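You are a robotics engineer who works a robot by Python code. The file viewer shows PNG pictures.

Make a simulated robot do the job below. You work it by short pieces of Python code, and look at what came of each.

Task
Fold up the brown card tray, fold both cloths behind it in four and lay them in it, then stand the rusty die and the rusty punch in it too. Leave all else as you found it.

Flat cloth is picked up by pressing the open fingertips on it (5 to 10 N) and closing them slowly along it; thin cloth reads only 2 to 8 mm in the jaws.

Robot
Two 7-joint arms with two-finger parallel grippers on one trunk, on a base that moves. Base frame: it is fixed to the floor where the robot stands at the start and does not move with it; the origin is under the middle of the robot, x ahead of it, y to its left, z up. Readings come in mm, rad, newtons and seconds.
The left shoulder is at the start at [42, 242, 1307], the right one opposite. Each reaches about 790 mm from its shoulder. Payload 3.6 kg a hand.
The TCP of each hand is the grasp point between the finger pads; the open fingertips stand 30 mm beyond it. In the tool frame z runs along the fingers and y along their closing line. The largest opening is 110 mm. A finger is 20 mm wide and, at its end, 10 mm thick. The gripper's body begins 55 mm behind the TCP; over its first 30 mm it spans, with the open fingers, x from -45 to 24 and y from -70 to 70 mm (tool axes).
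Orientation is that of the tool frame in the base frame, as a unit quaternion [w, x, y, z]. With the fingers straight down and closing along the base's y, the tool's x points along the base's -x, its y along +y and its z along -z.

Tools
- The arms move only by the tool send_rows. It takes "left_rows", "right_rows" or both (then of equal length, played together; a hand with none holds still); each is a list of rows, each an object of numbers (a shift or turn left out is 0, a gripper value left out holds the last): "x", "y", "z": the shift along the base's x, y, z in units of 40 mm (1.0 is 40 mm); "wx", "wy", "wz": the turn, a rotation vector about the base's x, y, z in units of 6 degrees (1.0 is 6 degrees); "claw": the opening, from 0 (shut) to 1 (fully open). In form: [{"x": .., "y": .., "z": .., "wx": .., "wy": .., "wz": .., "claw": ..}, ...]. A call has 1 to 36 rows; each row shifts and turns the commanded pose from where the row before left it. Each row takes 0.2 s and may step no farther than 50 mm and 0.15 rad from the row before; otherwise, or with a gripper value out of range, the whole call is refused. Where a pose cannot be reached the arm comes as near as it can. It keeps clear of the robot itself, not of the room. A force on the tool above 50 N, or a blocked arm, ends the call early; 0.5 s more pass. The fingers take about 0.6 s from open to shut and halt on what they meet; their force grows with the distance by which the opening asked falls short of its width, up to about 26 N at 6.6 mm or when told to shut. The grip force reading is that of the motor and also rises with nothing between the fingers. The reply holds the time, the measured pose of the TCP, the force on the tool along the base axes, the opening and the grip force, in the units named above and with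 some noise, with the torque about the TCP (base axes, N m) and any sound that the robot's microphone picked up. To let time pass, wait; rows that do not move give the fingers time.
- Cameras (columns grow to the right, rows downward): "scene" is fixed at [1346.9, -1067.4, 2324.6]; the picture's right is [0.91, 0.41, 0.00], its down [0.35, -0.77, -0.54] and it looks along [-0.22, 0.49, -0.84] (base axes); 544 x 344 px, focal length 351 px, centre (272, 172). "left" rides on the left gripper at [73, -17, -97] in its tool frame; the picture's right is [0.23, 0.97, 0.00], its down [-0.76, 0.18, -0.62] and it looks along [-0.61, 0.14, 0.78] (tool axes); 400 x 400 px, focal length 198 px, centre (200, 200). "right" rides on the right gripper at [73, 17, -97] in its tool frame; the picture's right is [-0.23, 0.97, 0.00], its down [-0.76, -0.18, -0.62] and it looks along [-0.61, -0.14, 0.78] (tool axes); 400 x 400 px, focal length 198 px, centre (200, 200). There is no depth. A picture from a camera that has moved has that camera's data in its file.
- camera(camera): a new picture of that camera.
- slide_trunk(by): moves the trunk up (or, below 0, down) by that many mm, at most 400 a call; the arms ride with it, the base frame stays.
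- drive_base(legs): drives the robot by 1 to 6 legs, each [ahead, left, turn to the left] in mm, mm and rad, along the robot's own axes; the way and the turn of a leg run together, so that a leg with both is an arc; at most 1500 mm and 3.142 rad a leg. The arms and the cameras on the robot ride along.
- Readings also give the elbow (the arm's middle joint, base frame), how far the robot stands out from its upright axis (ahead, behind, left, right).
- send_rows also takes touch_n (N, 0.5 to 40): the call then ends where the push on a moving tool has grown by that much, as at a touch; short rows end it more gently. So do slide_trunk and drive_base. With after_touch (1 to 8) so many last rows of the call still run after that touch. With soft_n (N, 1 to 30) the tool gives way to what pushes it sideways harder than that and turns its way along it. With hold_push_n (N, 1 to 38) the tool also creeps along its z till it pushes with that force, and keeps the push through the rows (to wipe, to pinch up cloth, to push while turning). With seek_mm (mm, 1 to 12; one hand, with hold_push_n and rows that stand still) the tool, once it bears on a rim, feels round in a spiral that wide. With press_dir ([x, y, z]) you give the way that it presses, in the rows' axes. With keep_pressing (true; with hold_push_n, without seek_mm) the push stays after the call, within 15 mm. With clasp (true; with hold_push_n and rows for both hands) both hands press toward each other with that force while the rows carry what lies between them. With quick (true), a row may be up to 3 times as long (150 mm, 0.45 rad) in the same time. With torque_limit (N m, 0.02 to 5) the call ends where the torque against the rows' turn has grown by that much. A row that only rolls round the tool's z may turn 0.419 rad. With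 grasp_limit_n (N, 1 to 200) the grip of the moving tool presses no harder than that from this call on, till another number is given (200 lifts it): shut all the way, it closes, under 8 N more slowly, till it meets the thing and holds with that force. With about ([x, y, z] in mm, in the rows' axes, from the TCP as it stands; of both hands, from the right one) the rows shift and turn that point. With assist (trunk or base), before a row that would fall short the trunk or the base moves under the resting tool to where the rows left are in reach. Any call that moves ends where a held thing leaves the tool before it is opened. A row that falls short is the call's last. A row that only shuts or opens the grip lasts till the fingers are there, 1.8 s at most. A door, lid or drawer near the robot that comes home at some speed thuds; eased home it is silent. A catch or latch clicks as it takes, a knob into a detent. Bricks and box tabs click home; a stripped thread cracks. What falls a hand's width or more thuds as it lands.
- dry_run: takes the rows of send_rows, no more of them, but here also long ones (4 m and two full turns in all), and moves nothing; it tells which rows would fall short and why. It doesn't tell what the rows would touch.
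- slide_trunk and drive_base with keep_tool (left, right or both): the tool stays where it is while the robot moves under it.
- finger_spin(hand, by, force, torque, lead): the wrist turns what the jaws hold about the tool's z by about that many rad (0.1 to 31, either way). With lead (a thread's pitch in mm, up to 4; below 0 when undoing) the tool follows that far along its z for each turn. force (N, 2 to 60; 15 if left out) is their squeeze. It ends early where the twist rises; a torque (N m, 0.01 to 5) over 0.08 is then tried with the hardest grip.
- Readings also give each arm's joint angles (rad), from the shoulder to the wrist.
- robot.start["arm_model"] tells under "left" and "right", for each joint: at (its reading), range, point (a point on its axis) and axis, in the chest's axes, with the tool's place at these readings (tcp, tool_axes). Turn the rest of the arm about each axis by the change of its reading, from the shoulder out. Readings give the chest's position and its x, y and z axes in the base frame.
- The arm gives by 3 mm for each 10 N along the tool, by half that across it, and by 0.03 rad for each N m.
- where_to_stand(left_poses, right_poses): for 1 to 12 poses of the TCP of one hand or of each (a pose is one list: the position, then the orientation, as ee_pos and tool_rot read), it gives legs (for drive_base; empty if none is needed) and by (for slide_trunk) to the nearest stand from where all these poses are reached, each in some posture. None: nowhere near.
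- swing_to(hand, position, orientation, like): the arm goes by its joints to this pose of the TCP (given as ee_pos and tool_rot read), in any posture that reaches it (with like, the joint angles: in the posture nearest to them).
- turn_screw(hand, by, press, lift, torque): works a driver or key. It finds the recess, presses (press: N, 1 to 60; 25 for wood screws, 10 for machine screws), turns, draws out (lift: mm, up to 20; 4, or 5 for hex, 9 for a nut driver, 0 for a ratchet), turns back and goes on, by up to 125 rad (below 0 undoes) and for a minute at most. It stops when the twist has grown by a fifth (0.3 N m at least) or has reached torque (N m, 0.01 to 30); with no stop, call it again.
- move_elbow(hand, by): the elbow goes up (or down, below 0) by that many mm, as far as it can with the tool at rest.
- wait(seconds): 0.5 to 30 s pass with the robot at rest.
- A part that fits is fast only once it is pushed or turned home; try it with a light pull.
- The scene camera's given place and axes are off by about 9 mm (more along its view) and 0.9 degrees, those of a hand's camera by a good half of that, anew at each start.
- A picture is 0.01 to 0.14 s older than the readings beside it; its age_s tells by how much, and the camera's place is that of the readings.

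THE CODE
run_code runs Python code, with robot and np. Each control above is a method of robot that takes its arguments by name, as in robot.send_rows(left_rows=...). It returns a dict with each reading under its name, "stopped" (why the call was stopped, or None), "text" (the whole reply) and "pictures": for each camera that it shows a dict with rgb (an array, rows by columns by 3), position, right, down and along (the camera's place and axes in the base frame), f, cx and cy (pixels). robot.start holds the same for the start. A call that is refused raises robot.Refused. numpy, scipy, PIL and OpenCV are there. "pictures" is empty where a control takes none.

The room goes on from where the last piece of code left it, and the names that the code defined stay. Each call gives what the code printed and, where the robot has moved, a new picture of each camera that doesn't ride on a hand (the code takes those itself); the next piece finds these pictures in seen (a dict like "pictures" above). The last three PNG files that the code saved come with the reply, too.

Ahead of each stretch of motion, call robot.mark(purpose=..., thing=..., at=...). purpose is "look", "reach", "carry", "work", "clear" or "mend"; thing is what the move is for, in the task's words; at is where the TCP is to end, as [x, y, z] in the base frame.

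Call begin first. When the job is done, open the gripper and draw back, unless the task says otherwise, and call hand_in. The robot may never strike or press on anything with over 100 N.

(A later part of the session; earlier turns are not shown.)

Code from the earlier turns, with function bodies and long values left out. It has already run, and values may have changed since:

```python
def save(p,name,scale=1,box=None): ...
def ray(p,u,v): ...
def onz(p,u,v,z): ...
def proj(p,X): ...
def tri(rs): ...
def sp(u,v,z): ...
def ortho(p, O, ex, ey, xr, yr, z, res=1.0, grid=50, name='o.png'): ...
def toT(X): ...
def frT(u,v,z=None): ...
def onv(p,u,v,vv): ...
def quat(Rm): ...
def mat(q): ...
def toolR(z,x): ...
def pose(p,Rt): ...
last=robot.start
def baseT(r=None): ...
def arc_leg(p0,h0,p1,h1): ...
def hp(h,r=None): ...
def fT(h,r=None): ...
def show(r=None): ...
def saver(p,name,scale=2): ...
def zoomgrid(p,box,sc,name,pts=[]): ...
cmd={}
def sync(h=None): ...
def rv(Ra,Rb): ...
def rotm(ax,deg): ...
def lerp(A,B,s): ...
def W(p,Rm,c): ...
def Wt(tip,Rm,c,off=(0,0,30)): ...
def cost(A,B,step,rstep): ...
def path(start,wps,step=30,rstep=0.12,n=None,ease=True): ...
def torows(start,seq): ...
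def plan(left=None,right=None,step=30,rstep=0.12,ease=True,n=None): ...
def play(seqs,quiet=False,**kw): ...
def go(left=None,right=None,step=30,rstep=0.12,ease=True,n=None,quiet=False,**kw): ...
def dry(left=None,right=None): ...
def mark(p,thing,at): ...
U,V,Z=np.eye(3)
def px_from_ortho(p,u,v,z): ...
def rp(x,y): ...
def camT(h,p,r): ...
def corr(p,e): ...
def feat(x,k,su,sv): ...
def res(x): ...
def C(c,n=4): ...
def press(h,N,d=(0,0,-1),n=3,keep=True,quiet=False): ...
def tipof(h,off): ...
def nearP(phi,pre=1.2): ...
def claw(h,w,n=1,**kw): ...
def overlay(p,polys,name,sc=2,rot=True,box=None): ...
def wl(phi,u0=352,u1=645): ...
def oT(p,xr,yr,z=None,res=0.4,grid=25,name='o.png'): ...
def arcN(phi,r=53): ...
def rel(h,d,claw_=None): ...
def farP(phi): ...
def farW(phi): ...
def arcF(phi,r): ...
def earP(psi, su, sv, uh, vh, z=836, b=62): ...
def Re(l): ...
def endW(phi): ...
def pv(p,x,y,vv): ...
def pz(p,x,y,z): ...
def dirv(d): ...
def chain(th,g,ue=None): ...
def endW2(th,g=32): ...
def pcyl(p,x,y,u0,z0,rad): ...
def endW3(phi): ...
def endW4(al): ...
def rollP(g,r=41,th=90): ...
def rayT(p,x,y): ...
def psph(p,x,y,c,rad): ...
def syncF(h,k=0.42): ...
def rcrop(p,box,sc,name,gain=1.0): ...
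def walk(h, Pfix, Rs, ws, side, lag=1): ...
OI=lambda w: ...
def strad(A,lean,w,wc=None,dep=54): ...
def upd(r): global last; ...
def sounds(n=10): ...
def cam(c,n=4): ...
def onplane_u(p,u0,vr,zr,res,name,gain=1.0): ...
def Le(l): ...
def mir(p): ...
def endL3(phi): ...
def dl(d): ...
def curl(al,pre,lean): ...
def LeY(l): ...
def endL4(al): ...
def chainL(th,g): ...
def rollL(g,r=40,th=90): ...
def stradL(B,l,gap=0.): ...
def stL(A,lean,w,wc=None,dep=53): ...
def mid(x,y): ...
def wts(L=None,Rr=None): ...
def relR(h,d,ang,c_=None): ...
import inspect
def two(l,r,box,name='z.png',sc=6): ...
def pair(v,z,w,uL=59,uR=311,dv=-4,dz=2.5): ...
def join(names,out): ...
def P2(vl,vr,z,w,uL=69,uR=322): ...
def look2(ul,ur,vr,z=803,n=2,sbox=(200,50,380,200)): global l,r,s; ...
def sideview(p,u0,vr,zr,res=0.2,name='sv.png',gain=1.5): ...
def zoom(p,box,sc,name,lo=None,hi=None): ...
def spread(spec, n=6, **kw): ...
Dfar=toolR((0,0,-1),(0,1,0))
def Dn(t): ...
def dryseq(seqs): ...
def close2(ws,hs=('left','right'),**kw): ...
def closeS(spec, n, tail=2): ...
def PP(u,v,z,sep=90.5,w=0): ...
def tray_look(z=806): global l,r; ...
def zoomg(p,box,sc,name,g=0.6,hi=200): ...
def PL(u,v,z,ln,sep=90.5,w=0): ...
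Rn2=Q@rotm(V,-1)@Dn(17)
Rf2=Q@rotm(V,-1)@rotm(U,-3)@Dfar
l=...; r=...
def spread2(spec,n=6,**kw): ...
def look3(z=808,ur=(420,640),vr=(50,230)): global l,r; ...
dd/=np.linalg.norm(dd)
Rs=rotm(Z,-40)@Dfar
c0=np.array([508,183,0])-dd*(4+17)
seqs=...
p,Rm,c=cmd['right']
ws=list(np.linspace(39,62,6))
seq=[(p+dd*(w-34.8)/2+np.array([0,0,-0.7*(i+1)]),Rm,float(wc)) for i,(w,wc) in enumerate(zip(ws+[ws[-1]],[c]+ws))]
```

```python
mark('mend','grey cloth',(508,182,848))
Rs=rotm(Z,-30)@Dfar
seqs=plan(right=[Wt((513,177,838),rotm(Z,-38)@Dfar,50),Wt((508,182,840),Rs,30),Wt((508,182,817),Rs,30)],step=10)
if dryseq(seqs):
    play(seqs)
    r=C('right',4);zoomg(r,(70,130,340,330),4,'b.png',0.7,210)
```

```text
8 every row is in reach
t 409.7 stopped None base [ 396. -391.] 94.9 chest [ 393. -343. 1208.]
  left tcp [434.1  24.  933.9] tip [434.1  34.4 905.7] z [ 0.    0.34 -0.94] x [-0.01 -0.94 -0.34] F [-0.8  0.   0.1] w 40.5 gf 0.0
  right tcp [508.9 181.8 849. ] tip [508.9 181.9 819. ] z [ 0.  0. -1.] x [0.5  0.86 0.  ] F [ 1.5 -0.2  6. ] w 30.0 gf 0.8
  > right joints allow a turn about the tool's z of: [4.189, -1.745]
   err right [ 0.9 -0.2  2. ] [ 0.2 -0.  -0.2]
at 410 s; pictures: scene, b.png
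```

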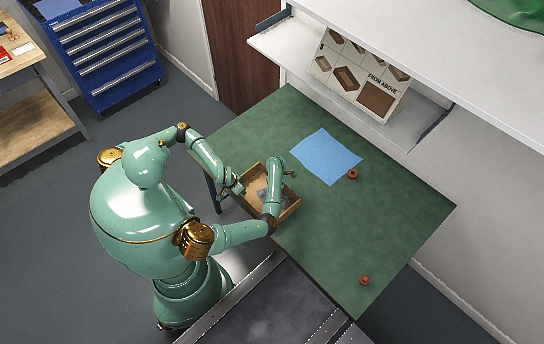

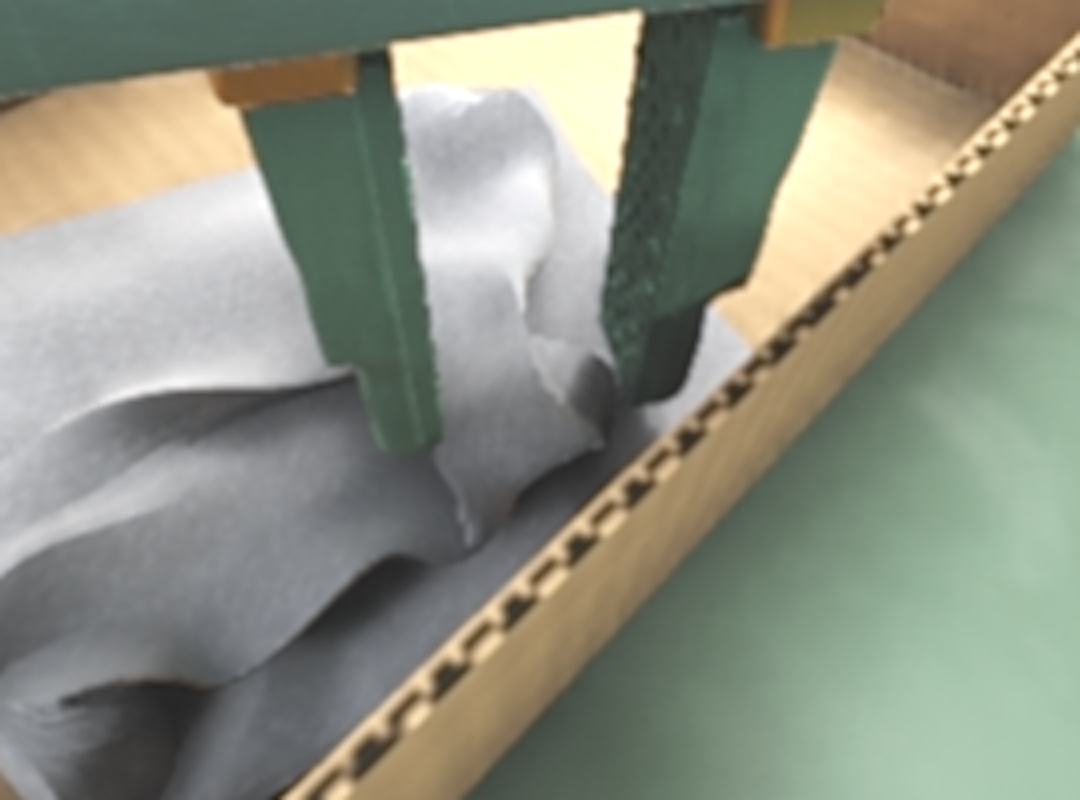

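```python
syncF('right')
go(right=[rel('right',(0,0,1.2))],n=1,quiet=True)
upd(robot.send_rows(right_rows=[dict(claw=float(w/110),z=-0.002) for w in (20,12,0,0)],grasp_limit_n=14));cmd['right']=(cmd['right'][0],cmd['right'][1],0.);show()
mark('mend','grey cloth',(570,165,975))
seqs=plan(right=[Wt((515,178,850),Rs,0),Wt((545,168,915),rotm(Z,-20)@Dfar,0),Wt((585,160,950),rotm(Z,-10)@Dfar,0)],step=16)
if dryseq(seqs):
    play(seqs)
    l=C('left',3);r=C('right',3)
    zoomg(l,(130,60,400,290),4,'a.png',0.8,210);zoomg(r,(70,130,400,380),3,'b.png',0.7,210)
    save(C('scene',4),'s.png',12,(235,155,315,235))
```

```text
t 412.0 stopped None base [ 396. -391.] 94.9 chest [ 393. -343. 1208.]
  left tcp [434.   24.2 933.9] tip [434.1  34.5 905.7] z [ 0.    0.34 -0.94] x [-0.01 -0.94 -0.34] F [-0.5 -0.2  0. ] w 40.5 gf 0.1
  right tcp [507.9 181.6 848.7] tip [508.  181.7 818.7] z [ 0.  0. -1.] x [0.5  0.87 0.  ] F [ 0.3 -0.3  1.9] w 3.4 gf 13.5
  > right joints allow a turn about the tool's z of: [4.189, -1.745]
12 every row is in reach
t 414.8 stopped None base [ 396. -391.] 94.9 chest [ 393. -343. 1208.]
  left tcp [433.9  24.5 933.7] tip [433.9  34.8 905.5] z [ 0.    0.34 -0.94] x [-0.   -0.94 -0.34] F [-0.3 -0.   0.1] w 40.5 gf 0.1
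  right tcp [585.4 159.9 980.5] tip [585.3 159.9 950.5] z [-0.  0. -1.] x [0.17 0.99 0.  ] F [ 0.  -0.3 -0.5] w 2.7 gf 12.7
  > right joints allow a turn about the tool's z of: [4.538, -1.92]
   err right [ 0.4 -0.1  0.5] [0.1 0.1 0.4]
at 416 s; pictures: scene, a.png, b.png, s.png
```

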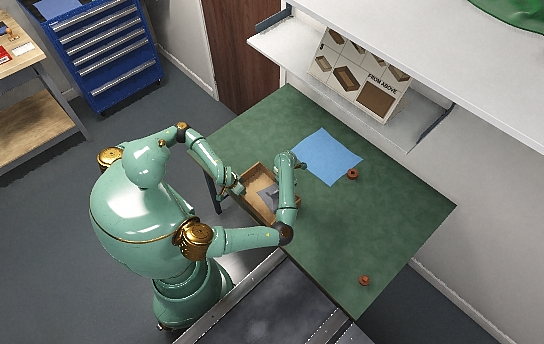

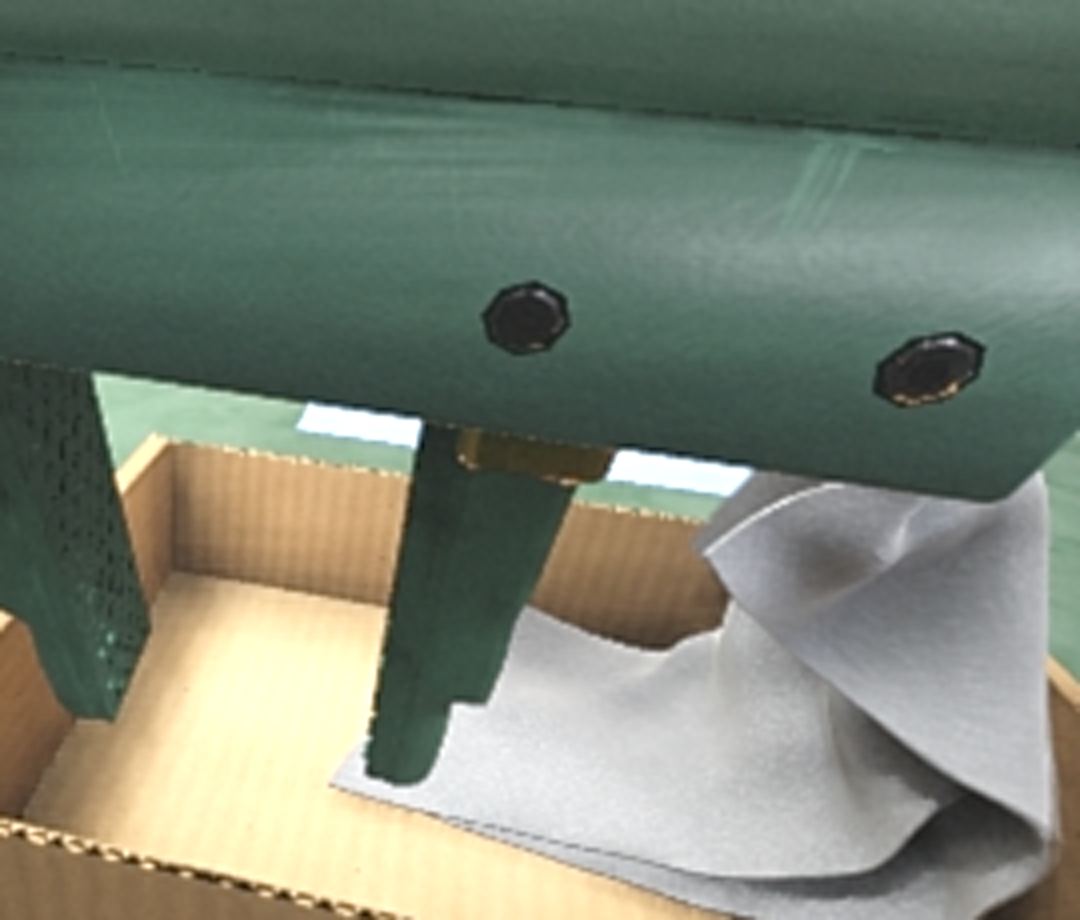

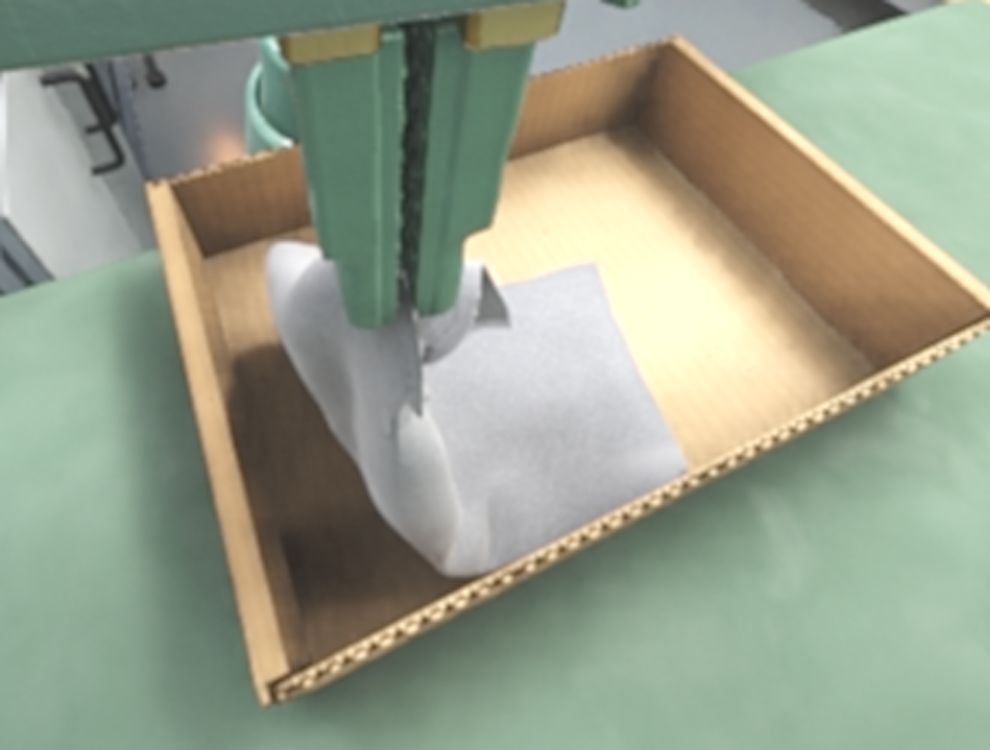

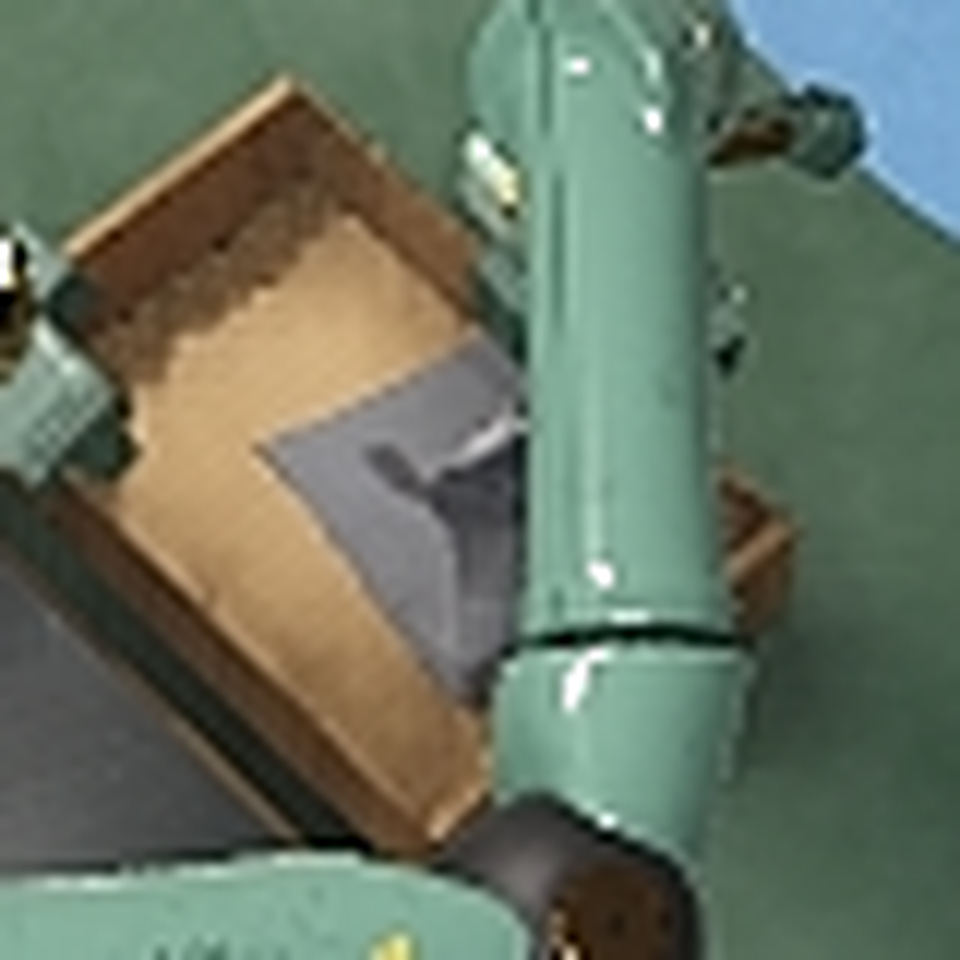

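```python
mark('mend','grey cloth',(520,20,935))
seqs=plan(left=[Wt((525,40,915),Dn(55),70)],step=20)
if dryseq(seqs):
    play(seqs)
    l=C('left',4);r=C('right',4)
    zoomg(l,(90,130,340,350),5,'a.png',0.8,210);zoomg(r,(120,170,320,340),5,'b.png',0.7,210)
    save(C('scene',4),'s.png',12,(235,155,315,235))
```

```text
7 every row is in reach
t 418.0 stopped None base [ 396. -391.] 94.9 chest [ 393. -343. 1208.]
  left tcp [524.6  14.8 933.7] tip [524.5  39.3 916.4] z [-0.    0.82 -0.58] x [ 0.   -0.58 -0.82] F [-1.6  0.4 -0.2] w 70.5 gf 0.1
  right tcp [585.3 159.9 980.4] tip [585.2 160.  950.4] z [-0.  0. -1.] x [0.17 0.99 0.  ] F [ 0.3 -0.1  0. ] w 2.7 gf 13.4
  > left joints allow a turn about the tool's z of: [5.76, -0.873]
   err left [-0.4 -0.7  1.5] [-0.2  0.   0. ]
at 418 s; pictures: scene, a.png, b.png, s.png
```

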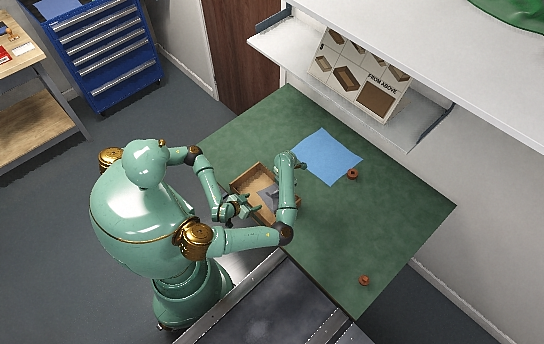

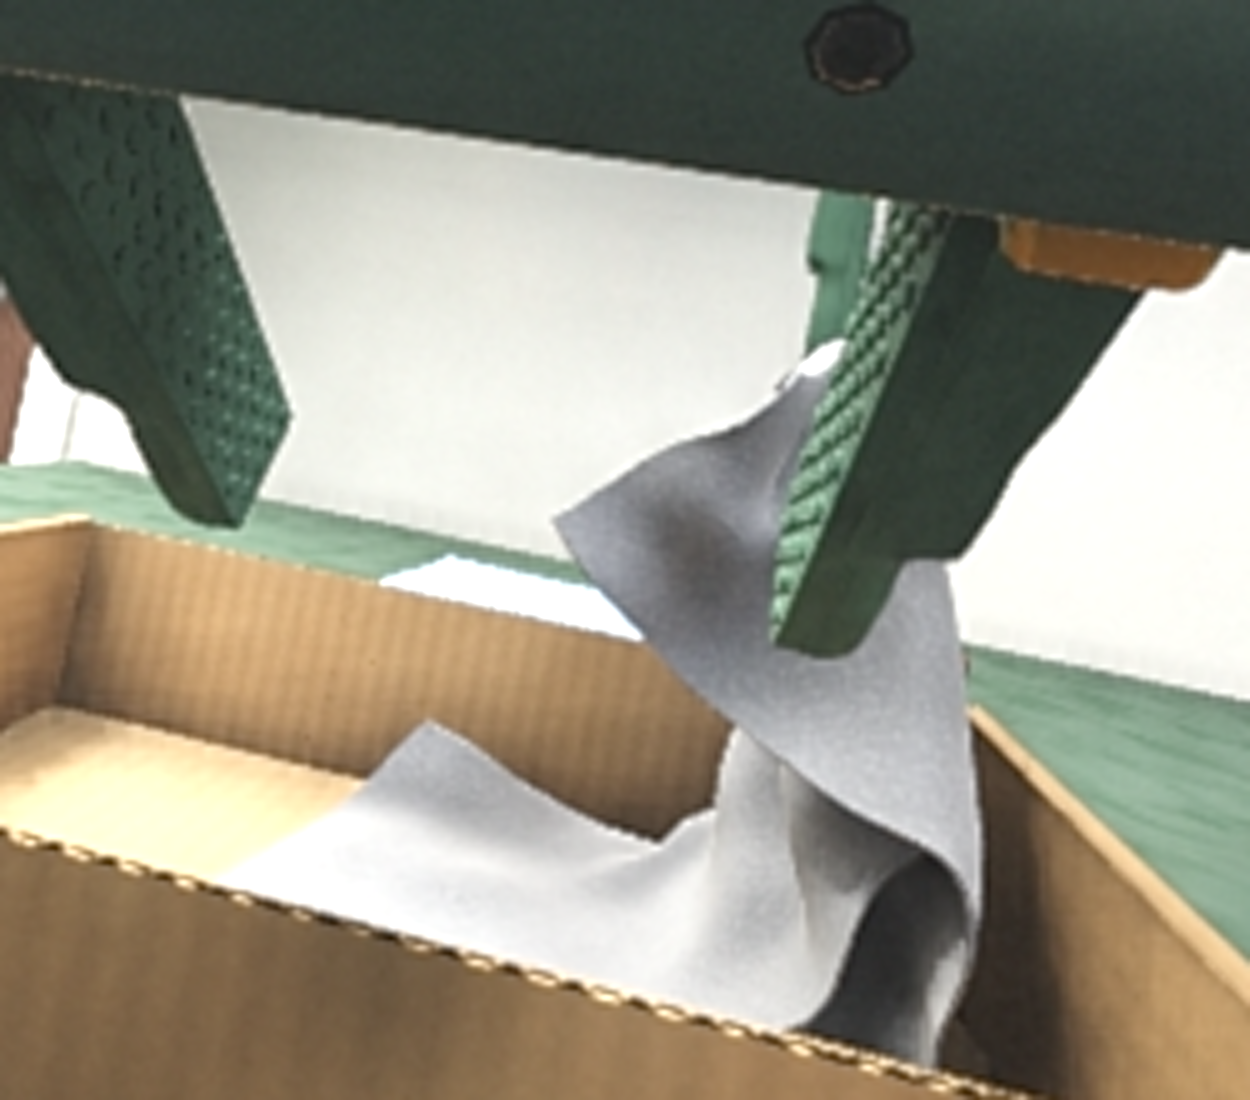

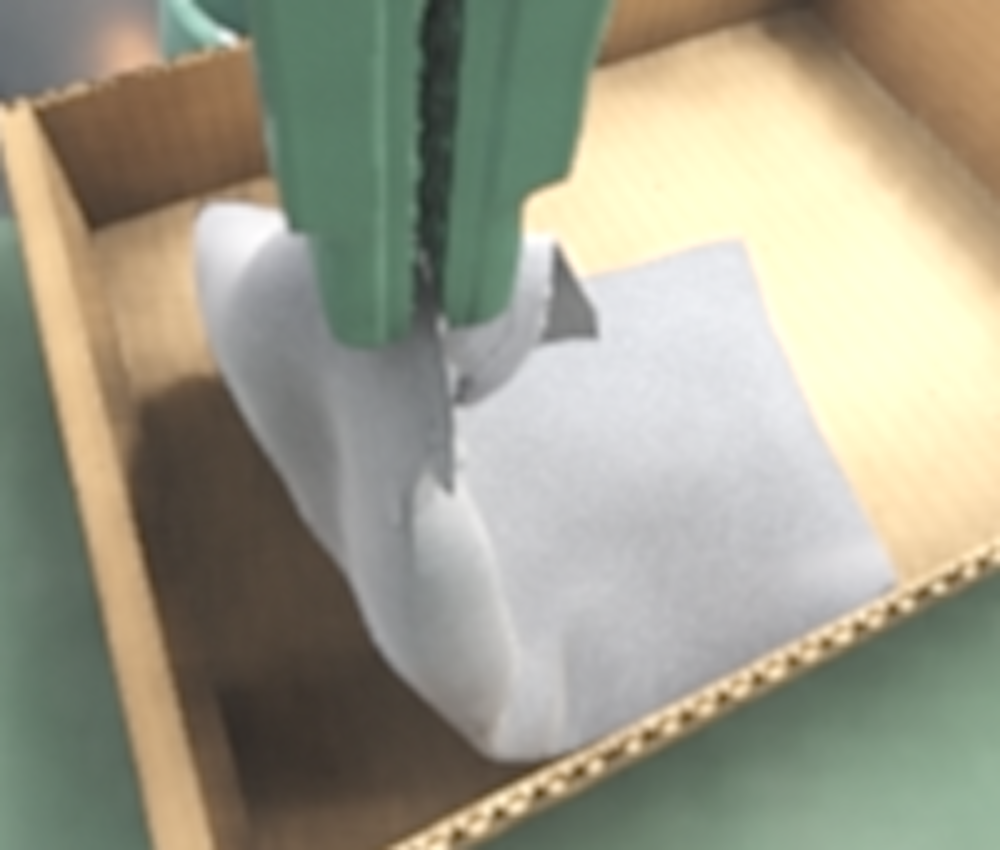

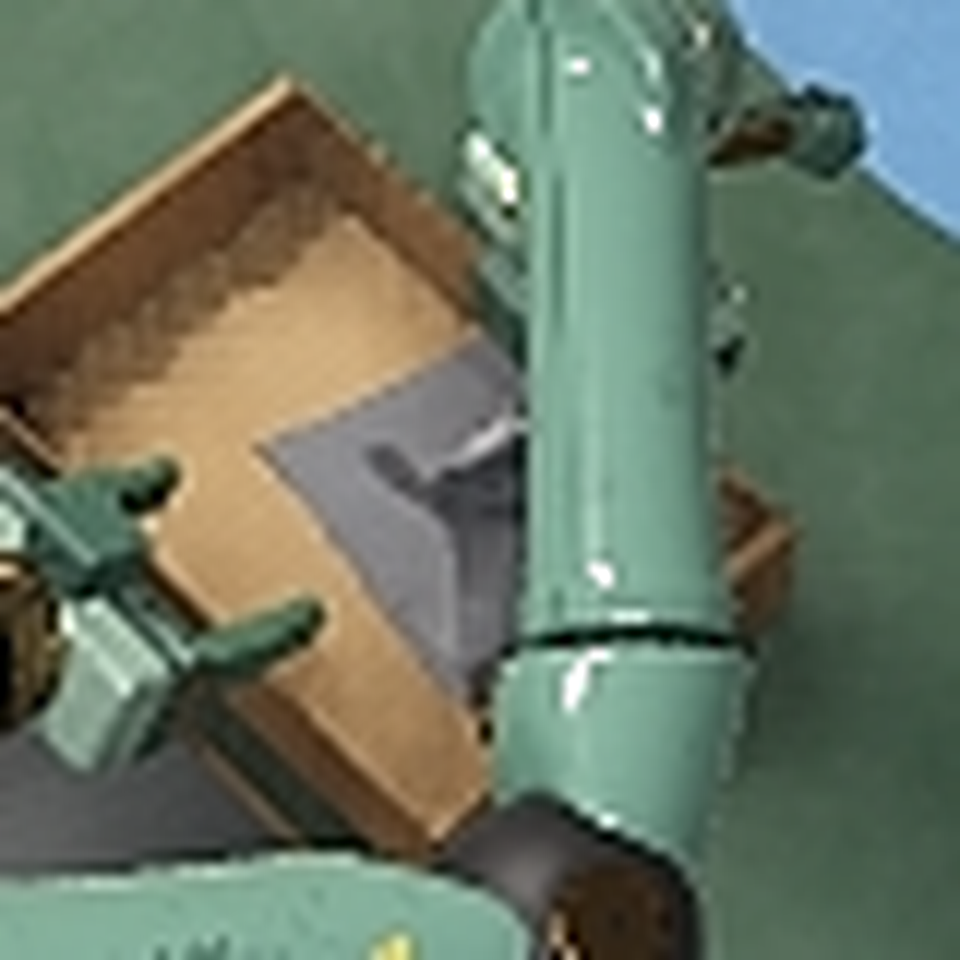

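```python
RLh2=toolR((np.cos(np.radians(20)),0,-np.sin(np.radians(20))),(0,0,-1))
for yaw in (90,80,70):
    seqs=plan(left=[Wt((430,0,940),Dn(50),70),Wt((280,30,950),rotm(Z,-45)@Dn(55),70),Wt((200,75,945),RLh2,70)],
          right=[Wt((580,140,1060),rotm(Z,10)@Dfar,0),Wt((540,110,1170),rotm(Z,40)@Dfar,0),Wt((440,85,1195),rotm(Z,yaw)@Dfar,0)],step=22)
    print(yaw,end=' ')
    if dryseq(seqs): break
```

```text
90 21 left hand would fall short: row 4, 5, 6, 7, 8, 9, 10, 11, 12, 13, 14, 15, 16, 17, 18, 19, 20, 21 (row 4: the arm would meet the robot's body; short by 18.0 mm and 0.017 rad; another posture of the arm reaches the last pose; with assist the robot looks for a place from which the rows are in reach)
80 21 left hand would fall short: row 4, 5, 6, 7, 8, 9, 10, 11, 12, 13, 14, 15, 16, 17, 18, 19, 20, 21 (row 4: the arm would meet the robot's body; short by 18.0 mm and 0.017 rad; another posture of the arm reaches the last pose; with assist the robot looks for a place from which the rows are in reach)
70 21 left hand would fall short: row 4, 5, 6, 7, 8, 9, 10, 11, 12, 13, 14, 15, 16, 17, 18, 19, 20, 21 (row 4: the arm would meet the robot's body; short by 18.0 mm and 0.017 rad; another posture of the arm reaches the last pose; with assist the robot looks for a place from which the rows are in reach)
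at 418 s; pictures: scene
```

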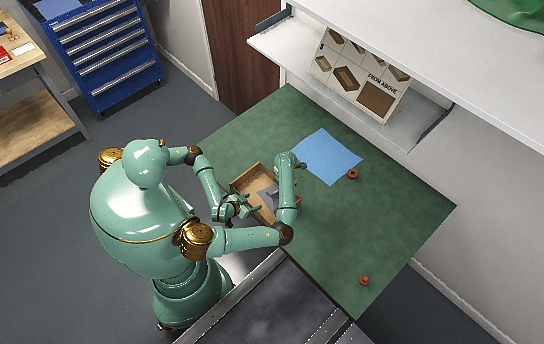

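```python
for yaw in (90,80,70):
    seqs=plan(left=[Wt((430,55,925),rotm(Z,-15)@Dn(48),70),Wt((300,75,935),rotm(Z,-55)@Dn(55),70),Wt((210,85,945),RLh2,70)],
          right=[Wt((580,140,1060),rotm(Z,10)@Dfar,0),Wt((540,110,1170),rotm(Z,40)@Dfar,0),Wt((440,85,1195),rotm(Z,yaw)@Dfar,0)],step=22)
    print(yaw,end=' ')
    if dryseq(seqs):
        mark('mend','grey cloth',(440,85,1225))
        play(seqs)
        l=C('left',1);r=C('right',1)
        zoomg(l,(0,100,400,400),3,'a.png',0.8,220);zoomg(r,(70,130,340,380),3,'b.png',0.7,210)
        save(C('scene',2),'s.png',7,(190,95,320,235))
        break
```

```text
90 20 every row is in reach
t 423.2 stopped None base [ 396. -391.] 94.9 chest [ 393. -343. 1208.]
  left tcp [182.3  85.2 956.7] tip [210.5  85.1 946.5] z [ 0.94 -0.   -0.34] x [-0.34  0.   -0.94] F [-0.  -1.5 -0.7] w 70.5 gf 0.0
  right tcp [ 439.8   85.3 1224.9] tip [ 439.9   85.3 1194.9] z [ 0.  0. -1.] x [-1. -0. -0.] F [ 0.2  0.1 -0.1] w 2.7 gf 13.7
  > left joints allow a turn about the tool's z of: [4.189, -2.443]
  > right joints allow a turn about the tool's z of: [5.934, -0.524]
   err left [0.5 0.2 1.4] [-0.  -0.1 -0.3]
   err right [-0.2  0.3 -0.1] [ 0.  -0.1  0.1]
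at 424 s; pictures: scene, a.png, b.png, s.png
```

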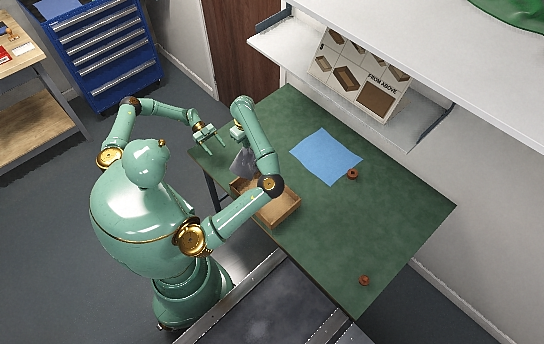

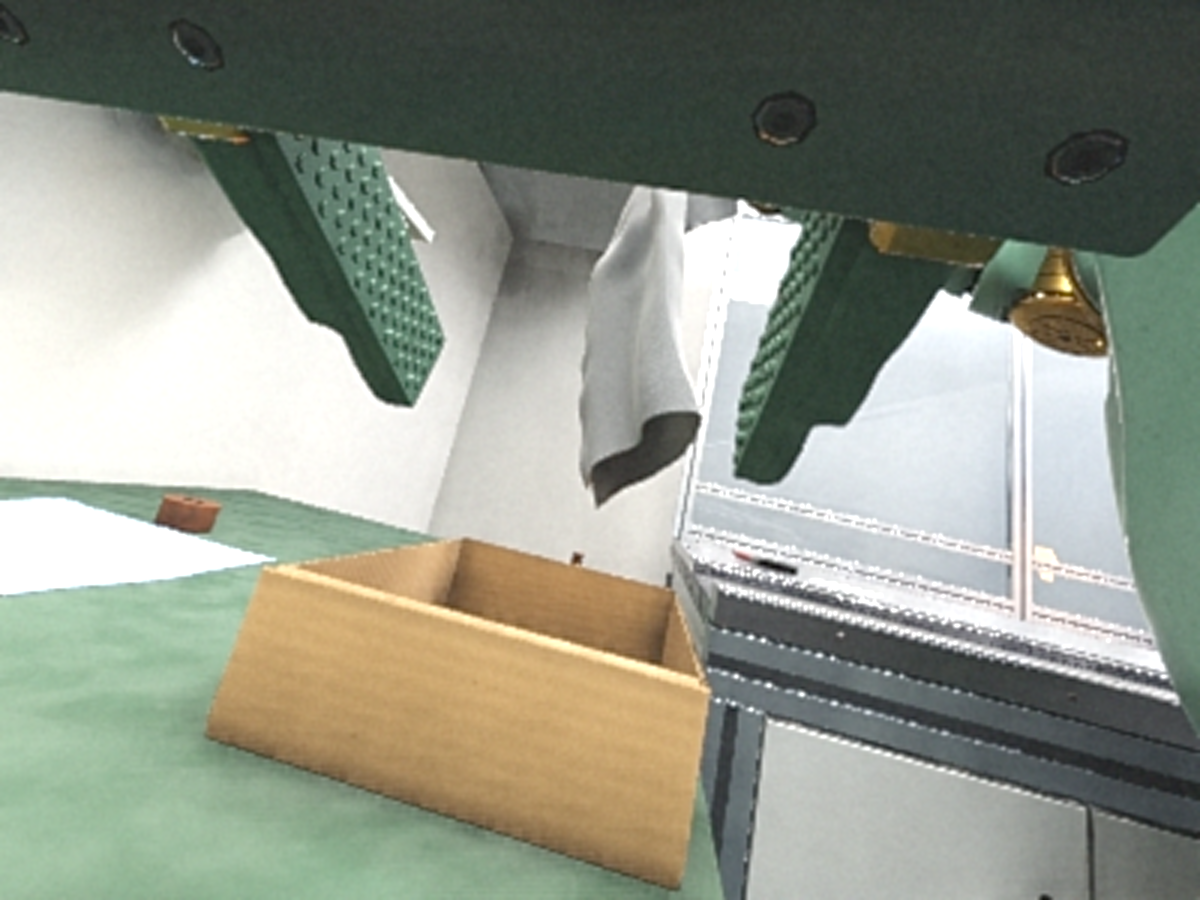

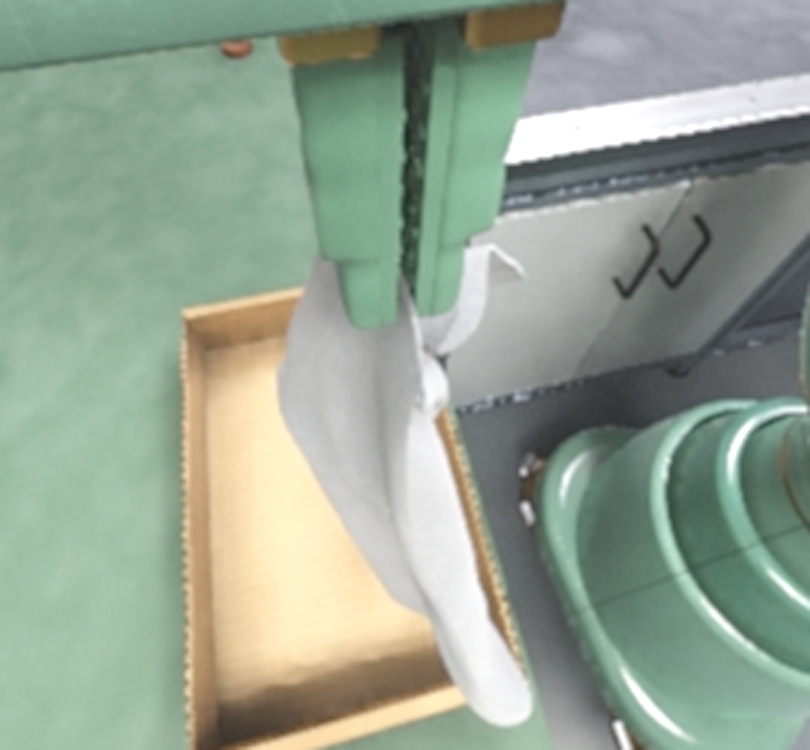

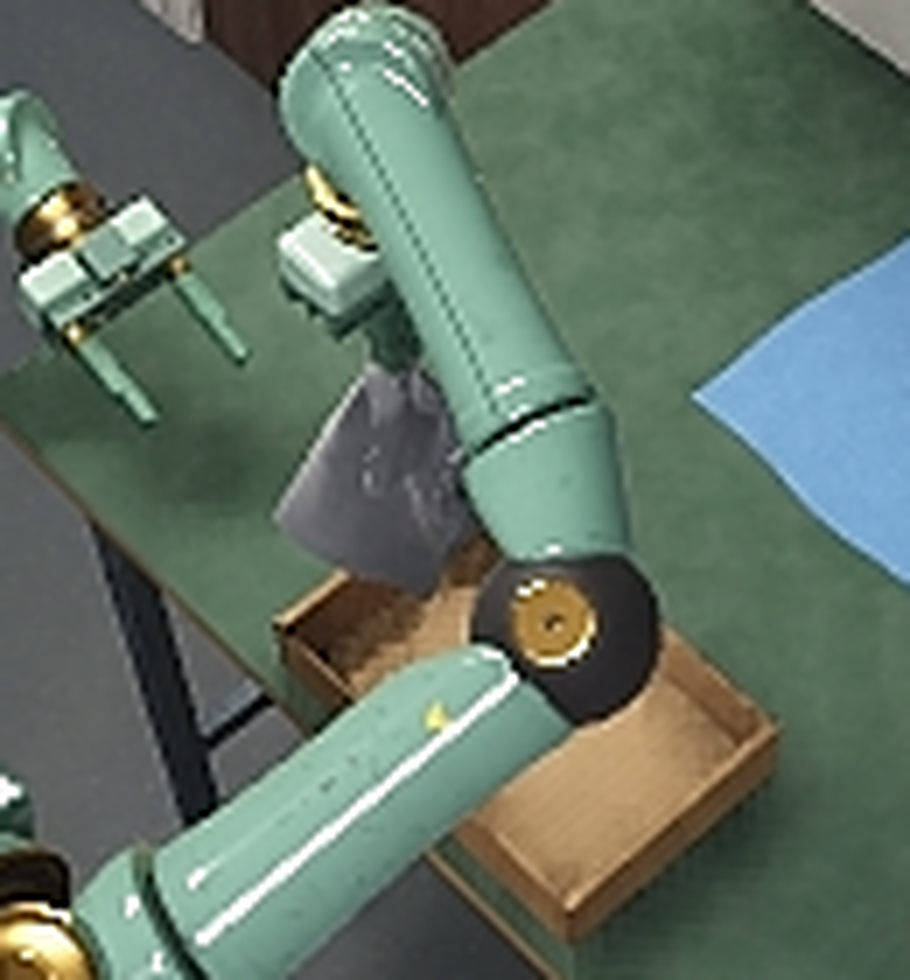

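```python
l=C('left',3);r=C('right',3);s=C('scene',4)
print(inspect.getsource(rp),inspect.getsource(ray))
def RY(p,x,y,rot=True):
    q=(400-x,400-y) if rot else (x,y)
    return (np.array(p['position']),ray(p,*q))
def T3(*rs):
    X,e=tri([(o,d/np.linalg.norm(d)) for o,d in rs]);return toT(X).round(1),np.round(e,1)
zoomg(l,(150,150,290,290),7,'a.png',0.8,230);zoomg(r,(140,200,280,390),5,'b.png',0.8,230)
save(s,'s.png',12,(215,130,275,195))
print(T3(RY(l,230,238.3),RY(r,239,370)),T3(RY(l,230,238.3),RY(s,229.6,168.6,False)),T3(RY(l,199.3,268.3),RY(s,251.7,180.3,False)))
```

```text
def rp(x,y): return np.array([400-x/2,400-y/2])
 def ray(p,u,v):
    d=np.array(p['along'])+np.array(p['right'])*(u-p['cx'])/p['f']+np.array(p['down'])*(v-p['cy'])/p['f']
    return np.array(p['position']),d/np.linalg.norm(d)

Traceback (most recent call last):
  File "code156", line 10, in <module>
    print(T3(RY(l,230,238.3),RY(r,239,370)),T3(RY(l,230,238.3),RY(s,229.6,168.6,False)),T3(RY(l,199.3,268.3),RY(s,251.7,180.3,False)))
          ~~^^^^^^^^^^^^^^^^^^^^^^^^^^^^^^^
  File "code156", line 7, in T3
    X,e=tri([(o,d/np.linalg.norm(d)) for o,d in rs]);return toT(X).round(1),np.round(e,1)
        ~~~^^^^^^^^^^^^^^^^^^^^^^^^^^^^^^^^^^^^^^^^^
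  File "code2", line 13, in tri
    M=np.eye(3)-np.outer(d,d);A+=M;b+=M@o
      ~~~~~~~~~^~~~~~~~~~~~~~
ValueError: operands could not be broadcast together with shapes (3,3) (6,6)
at 424 s; pictures: a.png, b.png, s.png
```

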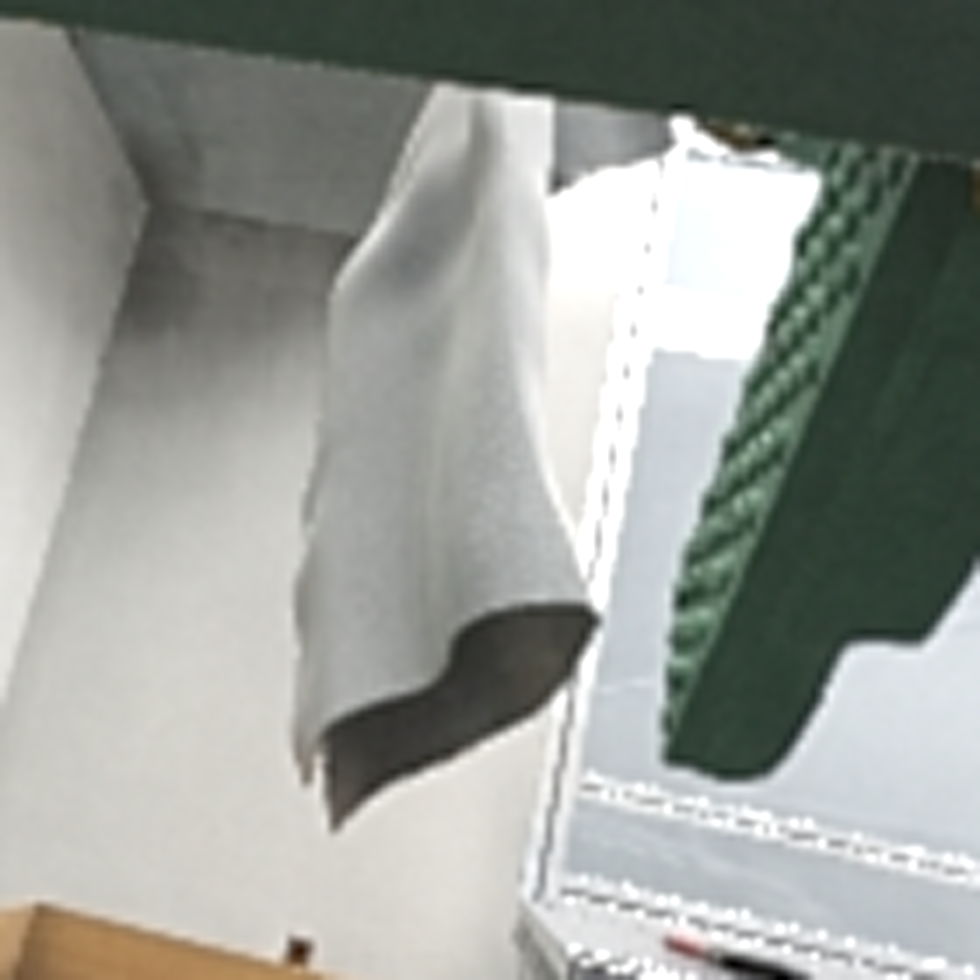

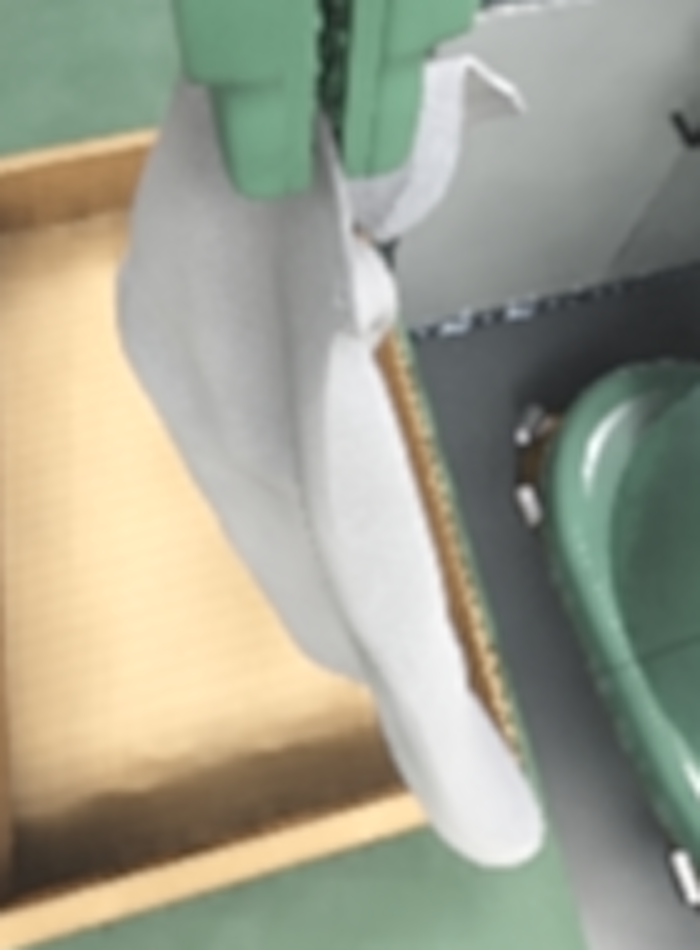

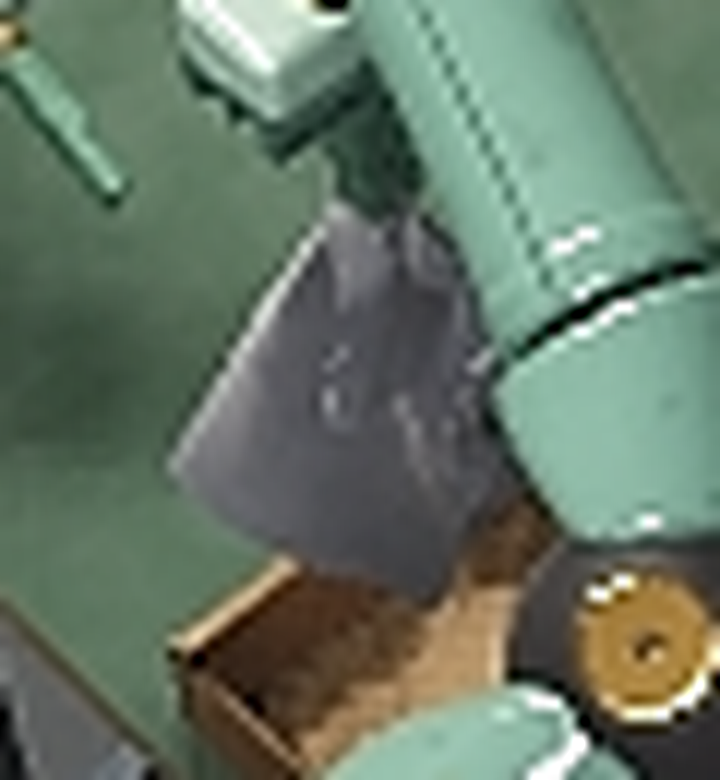

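```python
def RY(p,x,y,rot=True):
    q=(400-x,400-y) if rot else (x,y)
    return ray(p,*q)
def T3(*rs):
    X,e=tri(list(rs));return toT(X).round(1),np.round(e,1)
def zp(x,y,box,sc): return (box[0]+x/sc,box[1]+y/sc)
bl=(150,150);br=(140,200);bs=(215,130)
print('tube',T3(RY(l,*zp(590,612,bl,7)),RY(r,*zp(520,855,br,5))),T3(RY(l,*zp(590,612,bl,7)),RY(s,*zp(172,468,bs,12),False)))
print('open',T3(RY(l,*zp(333,828,bl,7)),RY(s,*zp(432,605,bs,12),False)))
print('bend',T3(RY(l,*zp(455,640,bl,7)),RY(r,*zp(430,830,br,5))))
```

```text
tube (array([342.6,  49.2, 973.2]), array([0.4, 0.4])) (array([340.7,  47.1, 972.3]), array([1.9, 1.9]))
open (array([432. ,  95.5, 923.5]), array([0.9, 0.9]))
bend (array([352.4,  71.7, 964.4]), array([1.5, 1.5]))
at 424 s; pictures: none, as the robot has not moved
```

```python
def nz(v): v=np.array(v,float);return v/np.linalg.norm(v)
cor=np.array([342,49,973.]);es=nz(np.array([430,85,1200.])-cor);ew=np.array([432,95.5,923.5])-cor;ew=nz(ew-es*(ew@es))
dcl=nz(np.cos(np.radians(38))*es+np.sin(np.radians(38))*ew);print(es,ew,dcl)
Rc=toolR(dcl,-ew);print(Rc)
dl_=np.array([-30,60,60.])
cor2=cor+dl_
for sgn in (1,-1):
    R0=cmd['left'][1]
    mid1=toolR(nz(R0[:,2]*0.66+dcl*0.34),rotm(nz(R0[:,2]),sgn*60)@R0[:,0]);mid2=toolR(nz(R0[:,2]*0.33+dcl*0.67),rotm(nz(R0[:,2]),sgn*120)@R0[:,0])
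    pre=cor2-dcl*45
    seqs=plan(left=[Wt((230,85,965),mid1,70),Wt((255,90,990),mid2,70),Wt(pre,Rc,70),Wt(cor2+dcl*24,Rc,70)],right=[rel('right',dl_)],step=25,rstep=0.14)
    print(sgn,end=' ');dryseq(seqs)
```

```text
[0.35756703 0.14627742 0.92236041] [ 0.82083256  0.42181596 -0.38510414] [0.78712165 0.37496402 0.48973614]
[[-0.42668464  0.44539839  0.78712165]
 [-0.24233814 -0.89480401  0.37496402]
 [ 0.87132798 -0.03075821  0.48973614]]
1 29 right hand would fall short: row 17 (row 17: joint 5 at its end (1 is at the shoulder); short by 4.0 mm and 0.017 rad; another posture of the arm reaches the last pose; with assist the robot looks for a place from which the rows are in reach)
-1 28 right hand would fall short: row 15, 19, 22, 27 (row 15: joint 5 at its end (1 is at the shoulder); short by 4.0 mm and 0.0 rad; another posture of the arm reaches the last pose; with assist the robot looks for a place from which the rows are in reach)
at 424 s; pictures: scene
```

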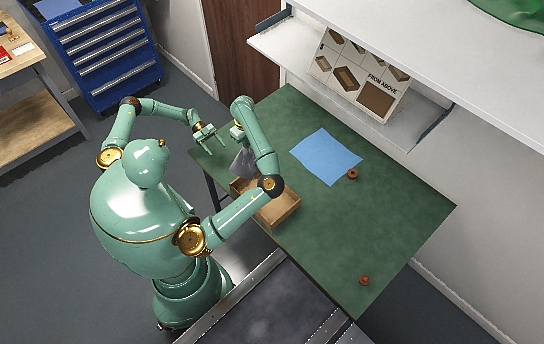

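```python
done=False
for dl_ in (np.array([0,30,45.]),np.array([10,20,45.]),np.array([20,0,45.]),np.array([0,0,40.])):
  cor2=cor+dl_
  for sgn in (1,):
    R0=cmd['left'][1]
    mid1=toolR(nz(R0[:,2]*0.66+dcl*0.34),rotm(nz(R0[:,2]),sgn*60)@R0[:,0]);mid2=toolR(nz(R0[:,2]*0.33+dcl*0.67),rotm(nz(R0[:,2]),sgn*120)@R0[:,0])
    pre=cor2-dcl*40
    full=plan(left=[Wt((235,80,970),mid1,70),Wt((270,70,990),mid2,70),Wt(pre,Rc,70),Wt(cor2+dcl*24,Rc,70)],right=[rel('right',dl_)],step=25,rstep=0.14)
    print(dl_,end=' ')
    if dryseq(full):
        seqs=plan(left=[Wt((235,80,970),mid1,70),Wt((270,70,990),mid2,70),Wt(pre,Rc,70)],right=[rel('right',dl_)],step=25,rstep=0.14)
        mark('mend','grey cloth',tuple(cor2-6*dcl))
        play(seqs);done=True;print(toT(last['left_elbow']).round(0));break
  if done: break
if done:
    l=C('left',2);r=C('right',2);s=C('scene',2)
    saver(l,'a.png',2);zoomg(r,(140,200,300,400),4,'b.png',0.8,230);save(s,'s.png',7,(190,95,320,235))
```

```text
[ 0. 30. 45.] 28 every row is in reach
t 430.1 stopped None base [ 396. -391.] 94.9 chest [ 393. -343. 1208.]
  left tcp [286.7  52.5 984.8] tip [310.3  63.7 999.5] z [0.79 0.37 0.49] x [-0.43 -0.25  0.87] F [-0.2 -1.5 -2.1] w 70.5 gf 0.0
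  right tcp [ 443.8  117.9 1264.8] tip [ 443.3  118.7 1234.8] z [-0.02  0.03 -1.  ] x [-1.    0.01  0.02] F [0.1 0.1 0. ] w 2.7 gf 13.3
  > left joints allow a turn about the tool's z of: [0.698, -6.283]
  > right joints allow a turn about the tool's z of: [0.175, 0.0]
   err left [-0.2 -0.3  1.1] [0.2 0.1 0. ]
   err right [ 3.8  2.9 -5.2] [ 1.6  1.  -0.6]
[ -13. -259.  953.]
at 431 s; pictures: scene, a.png, b.png, s.png
```

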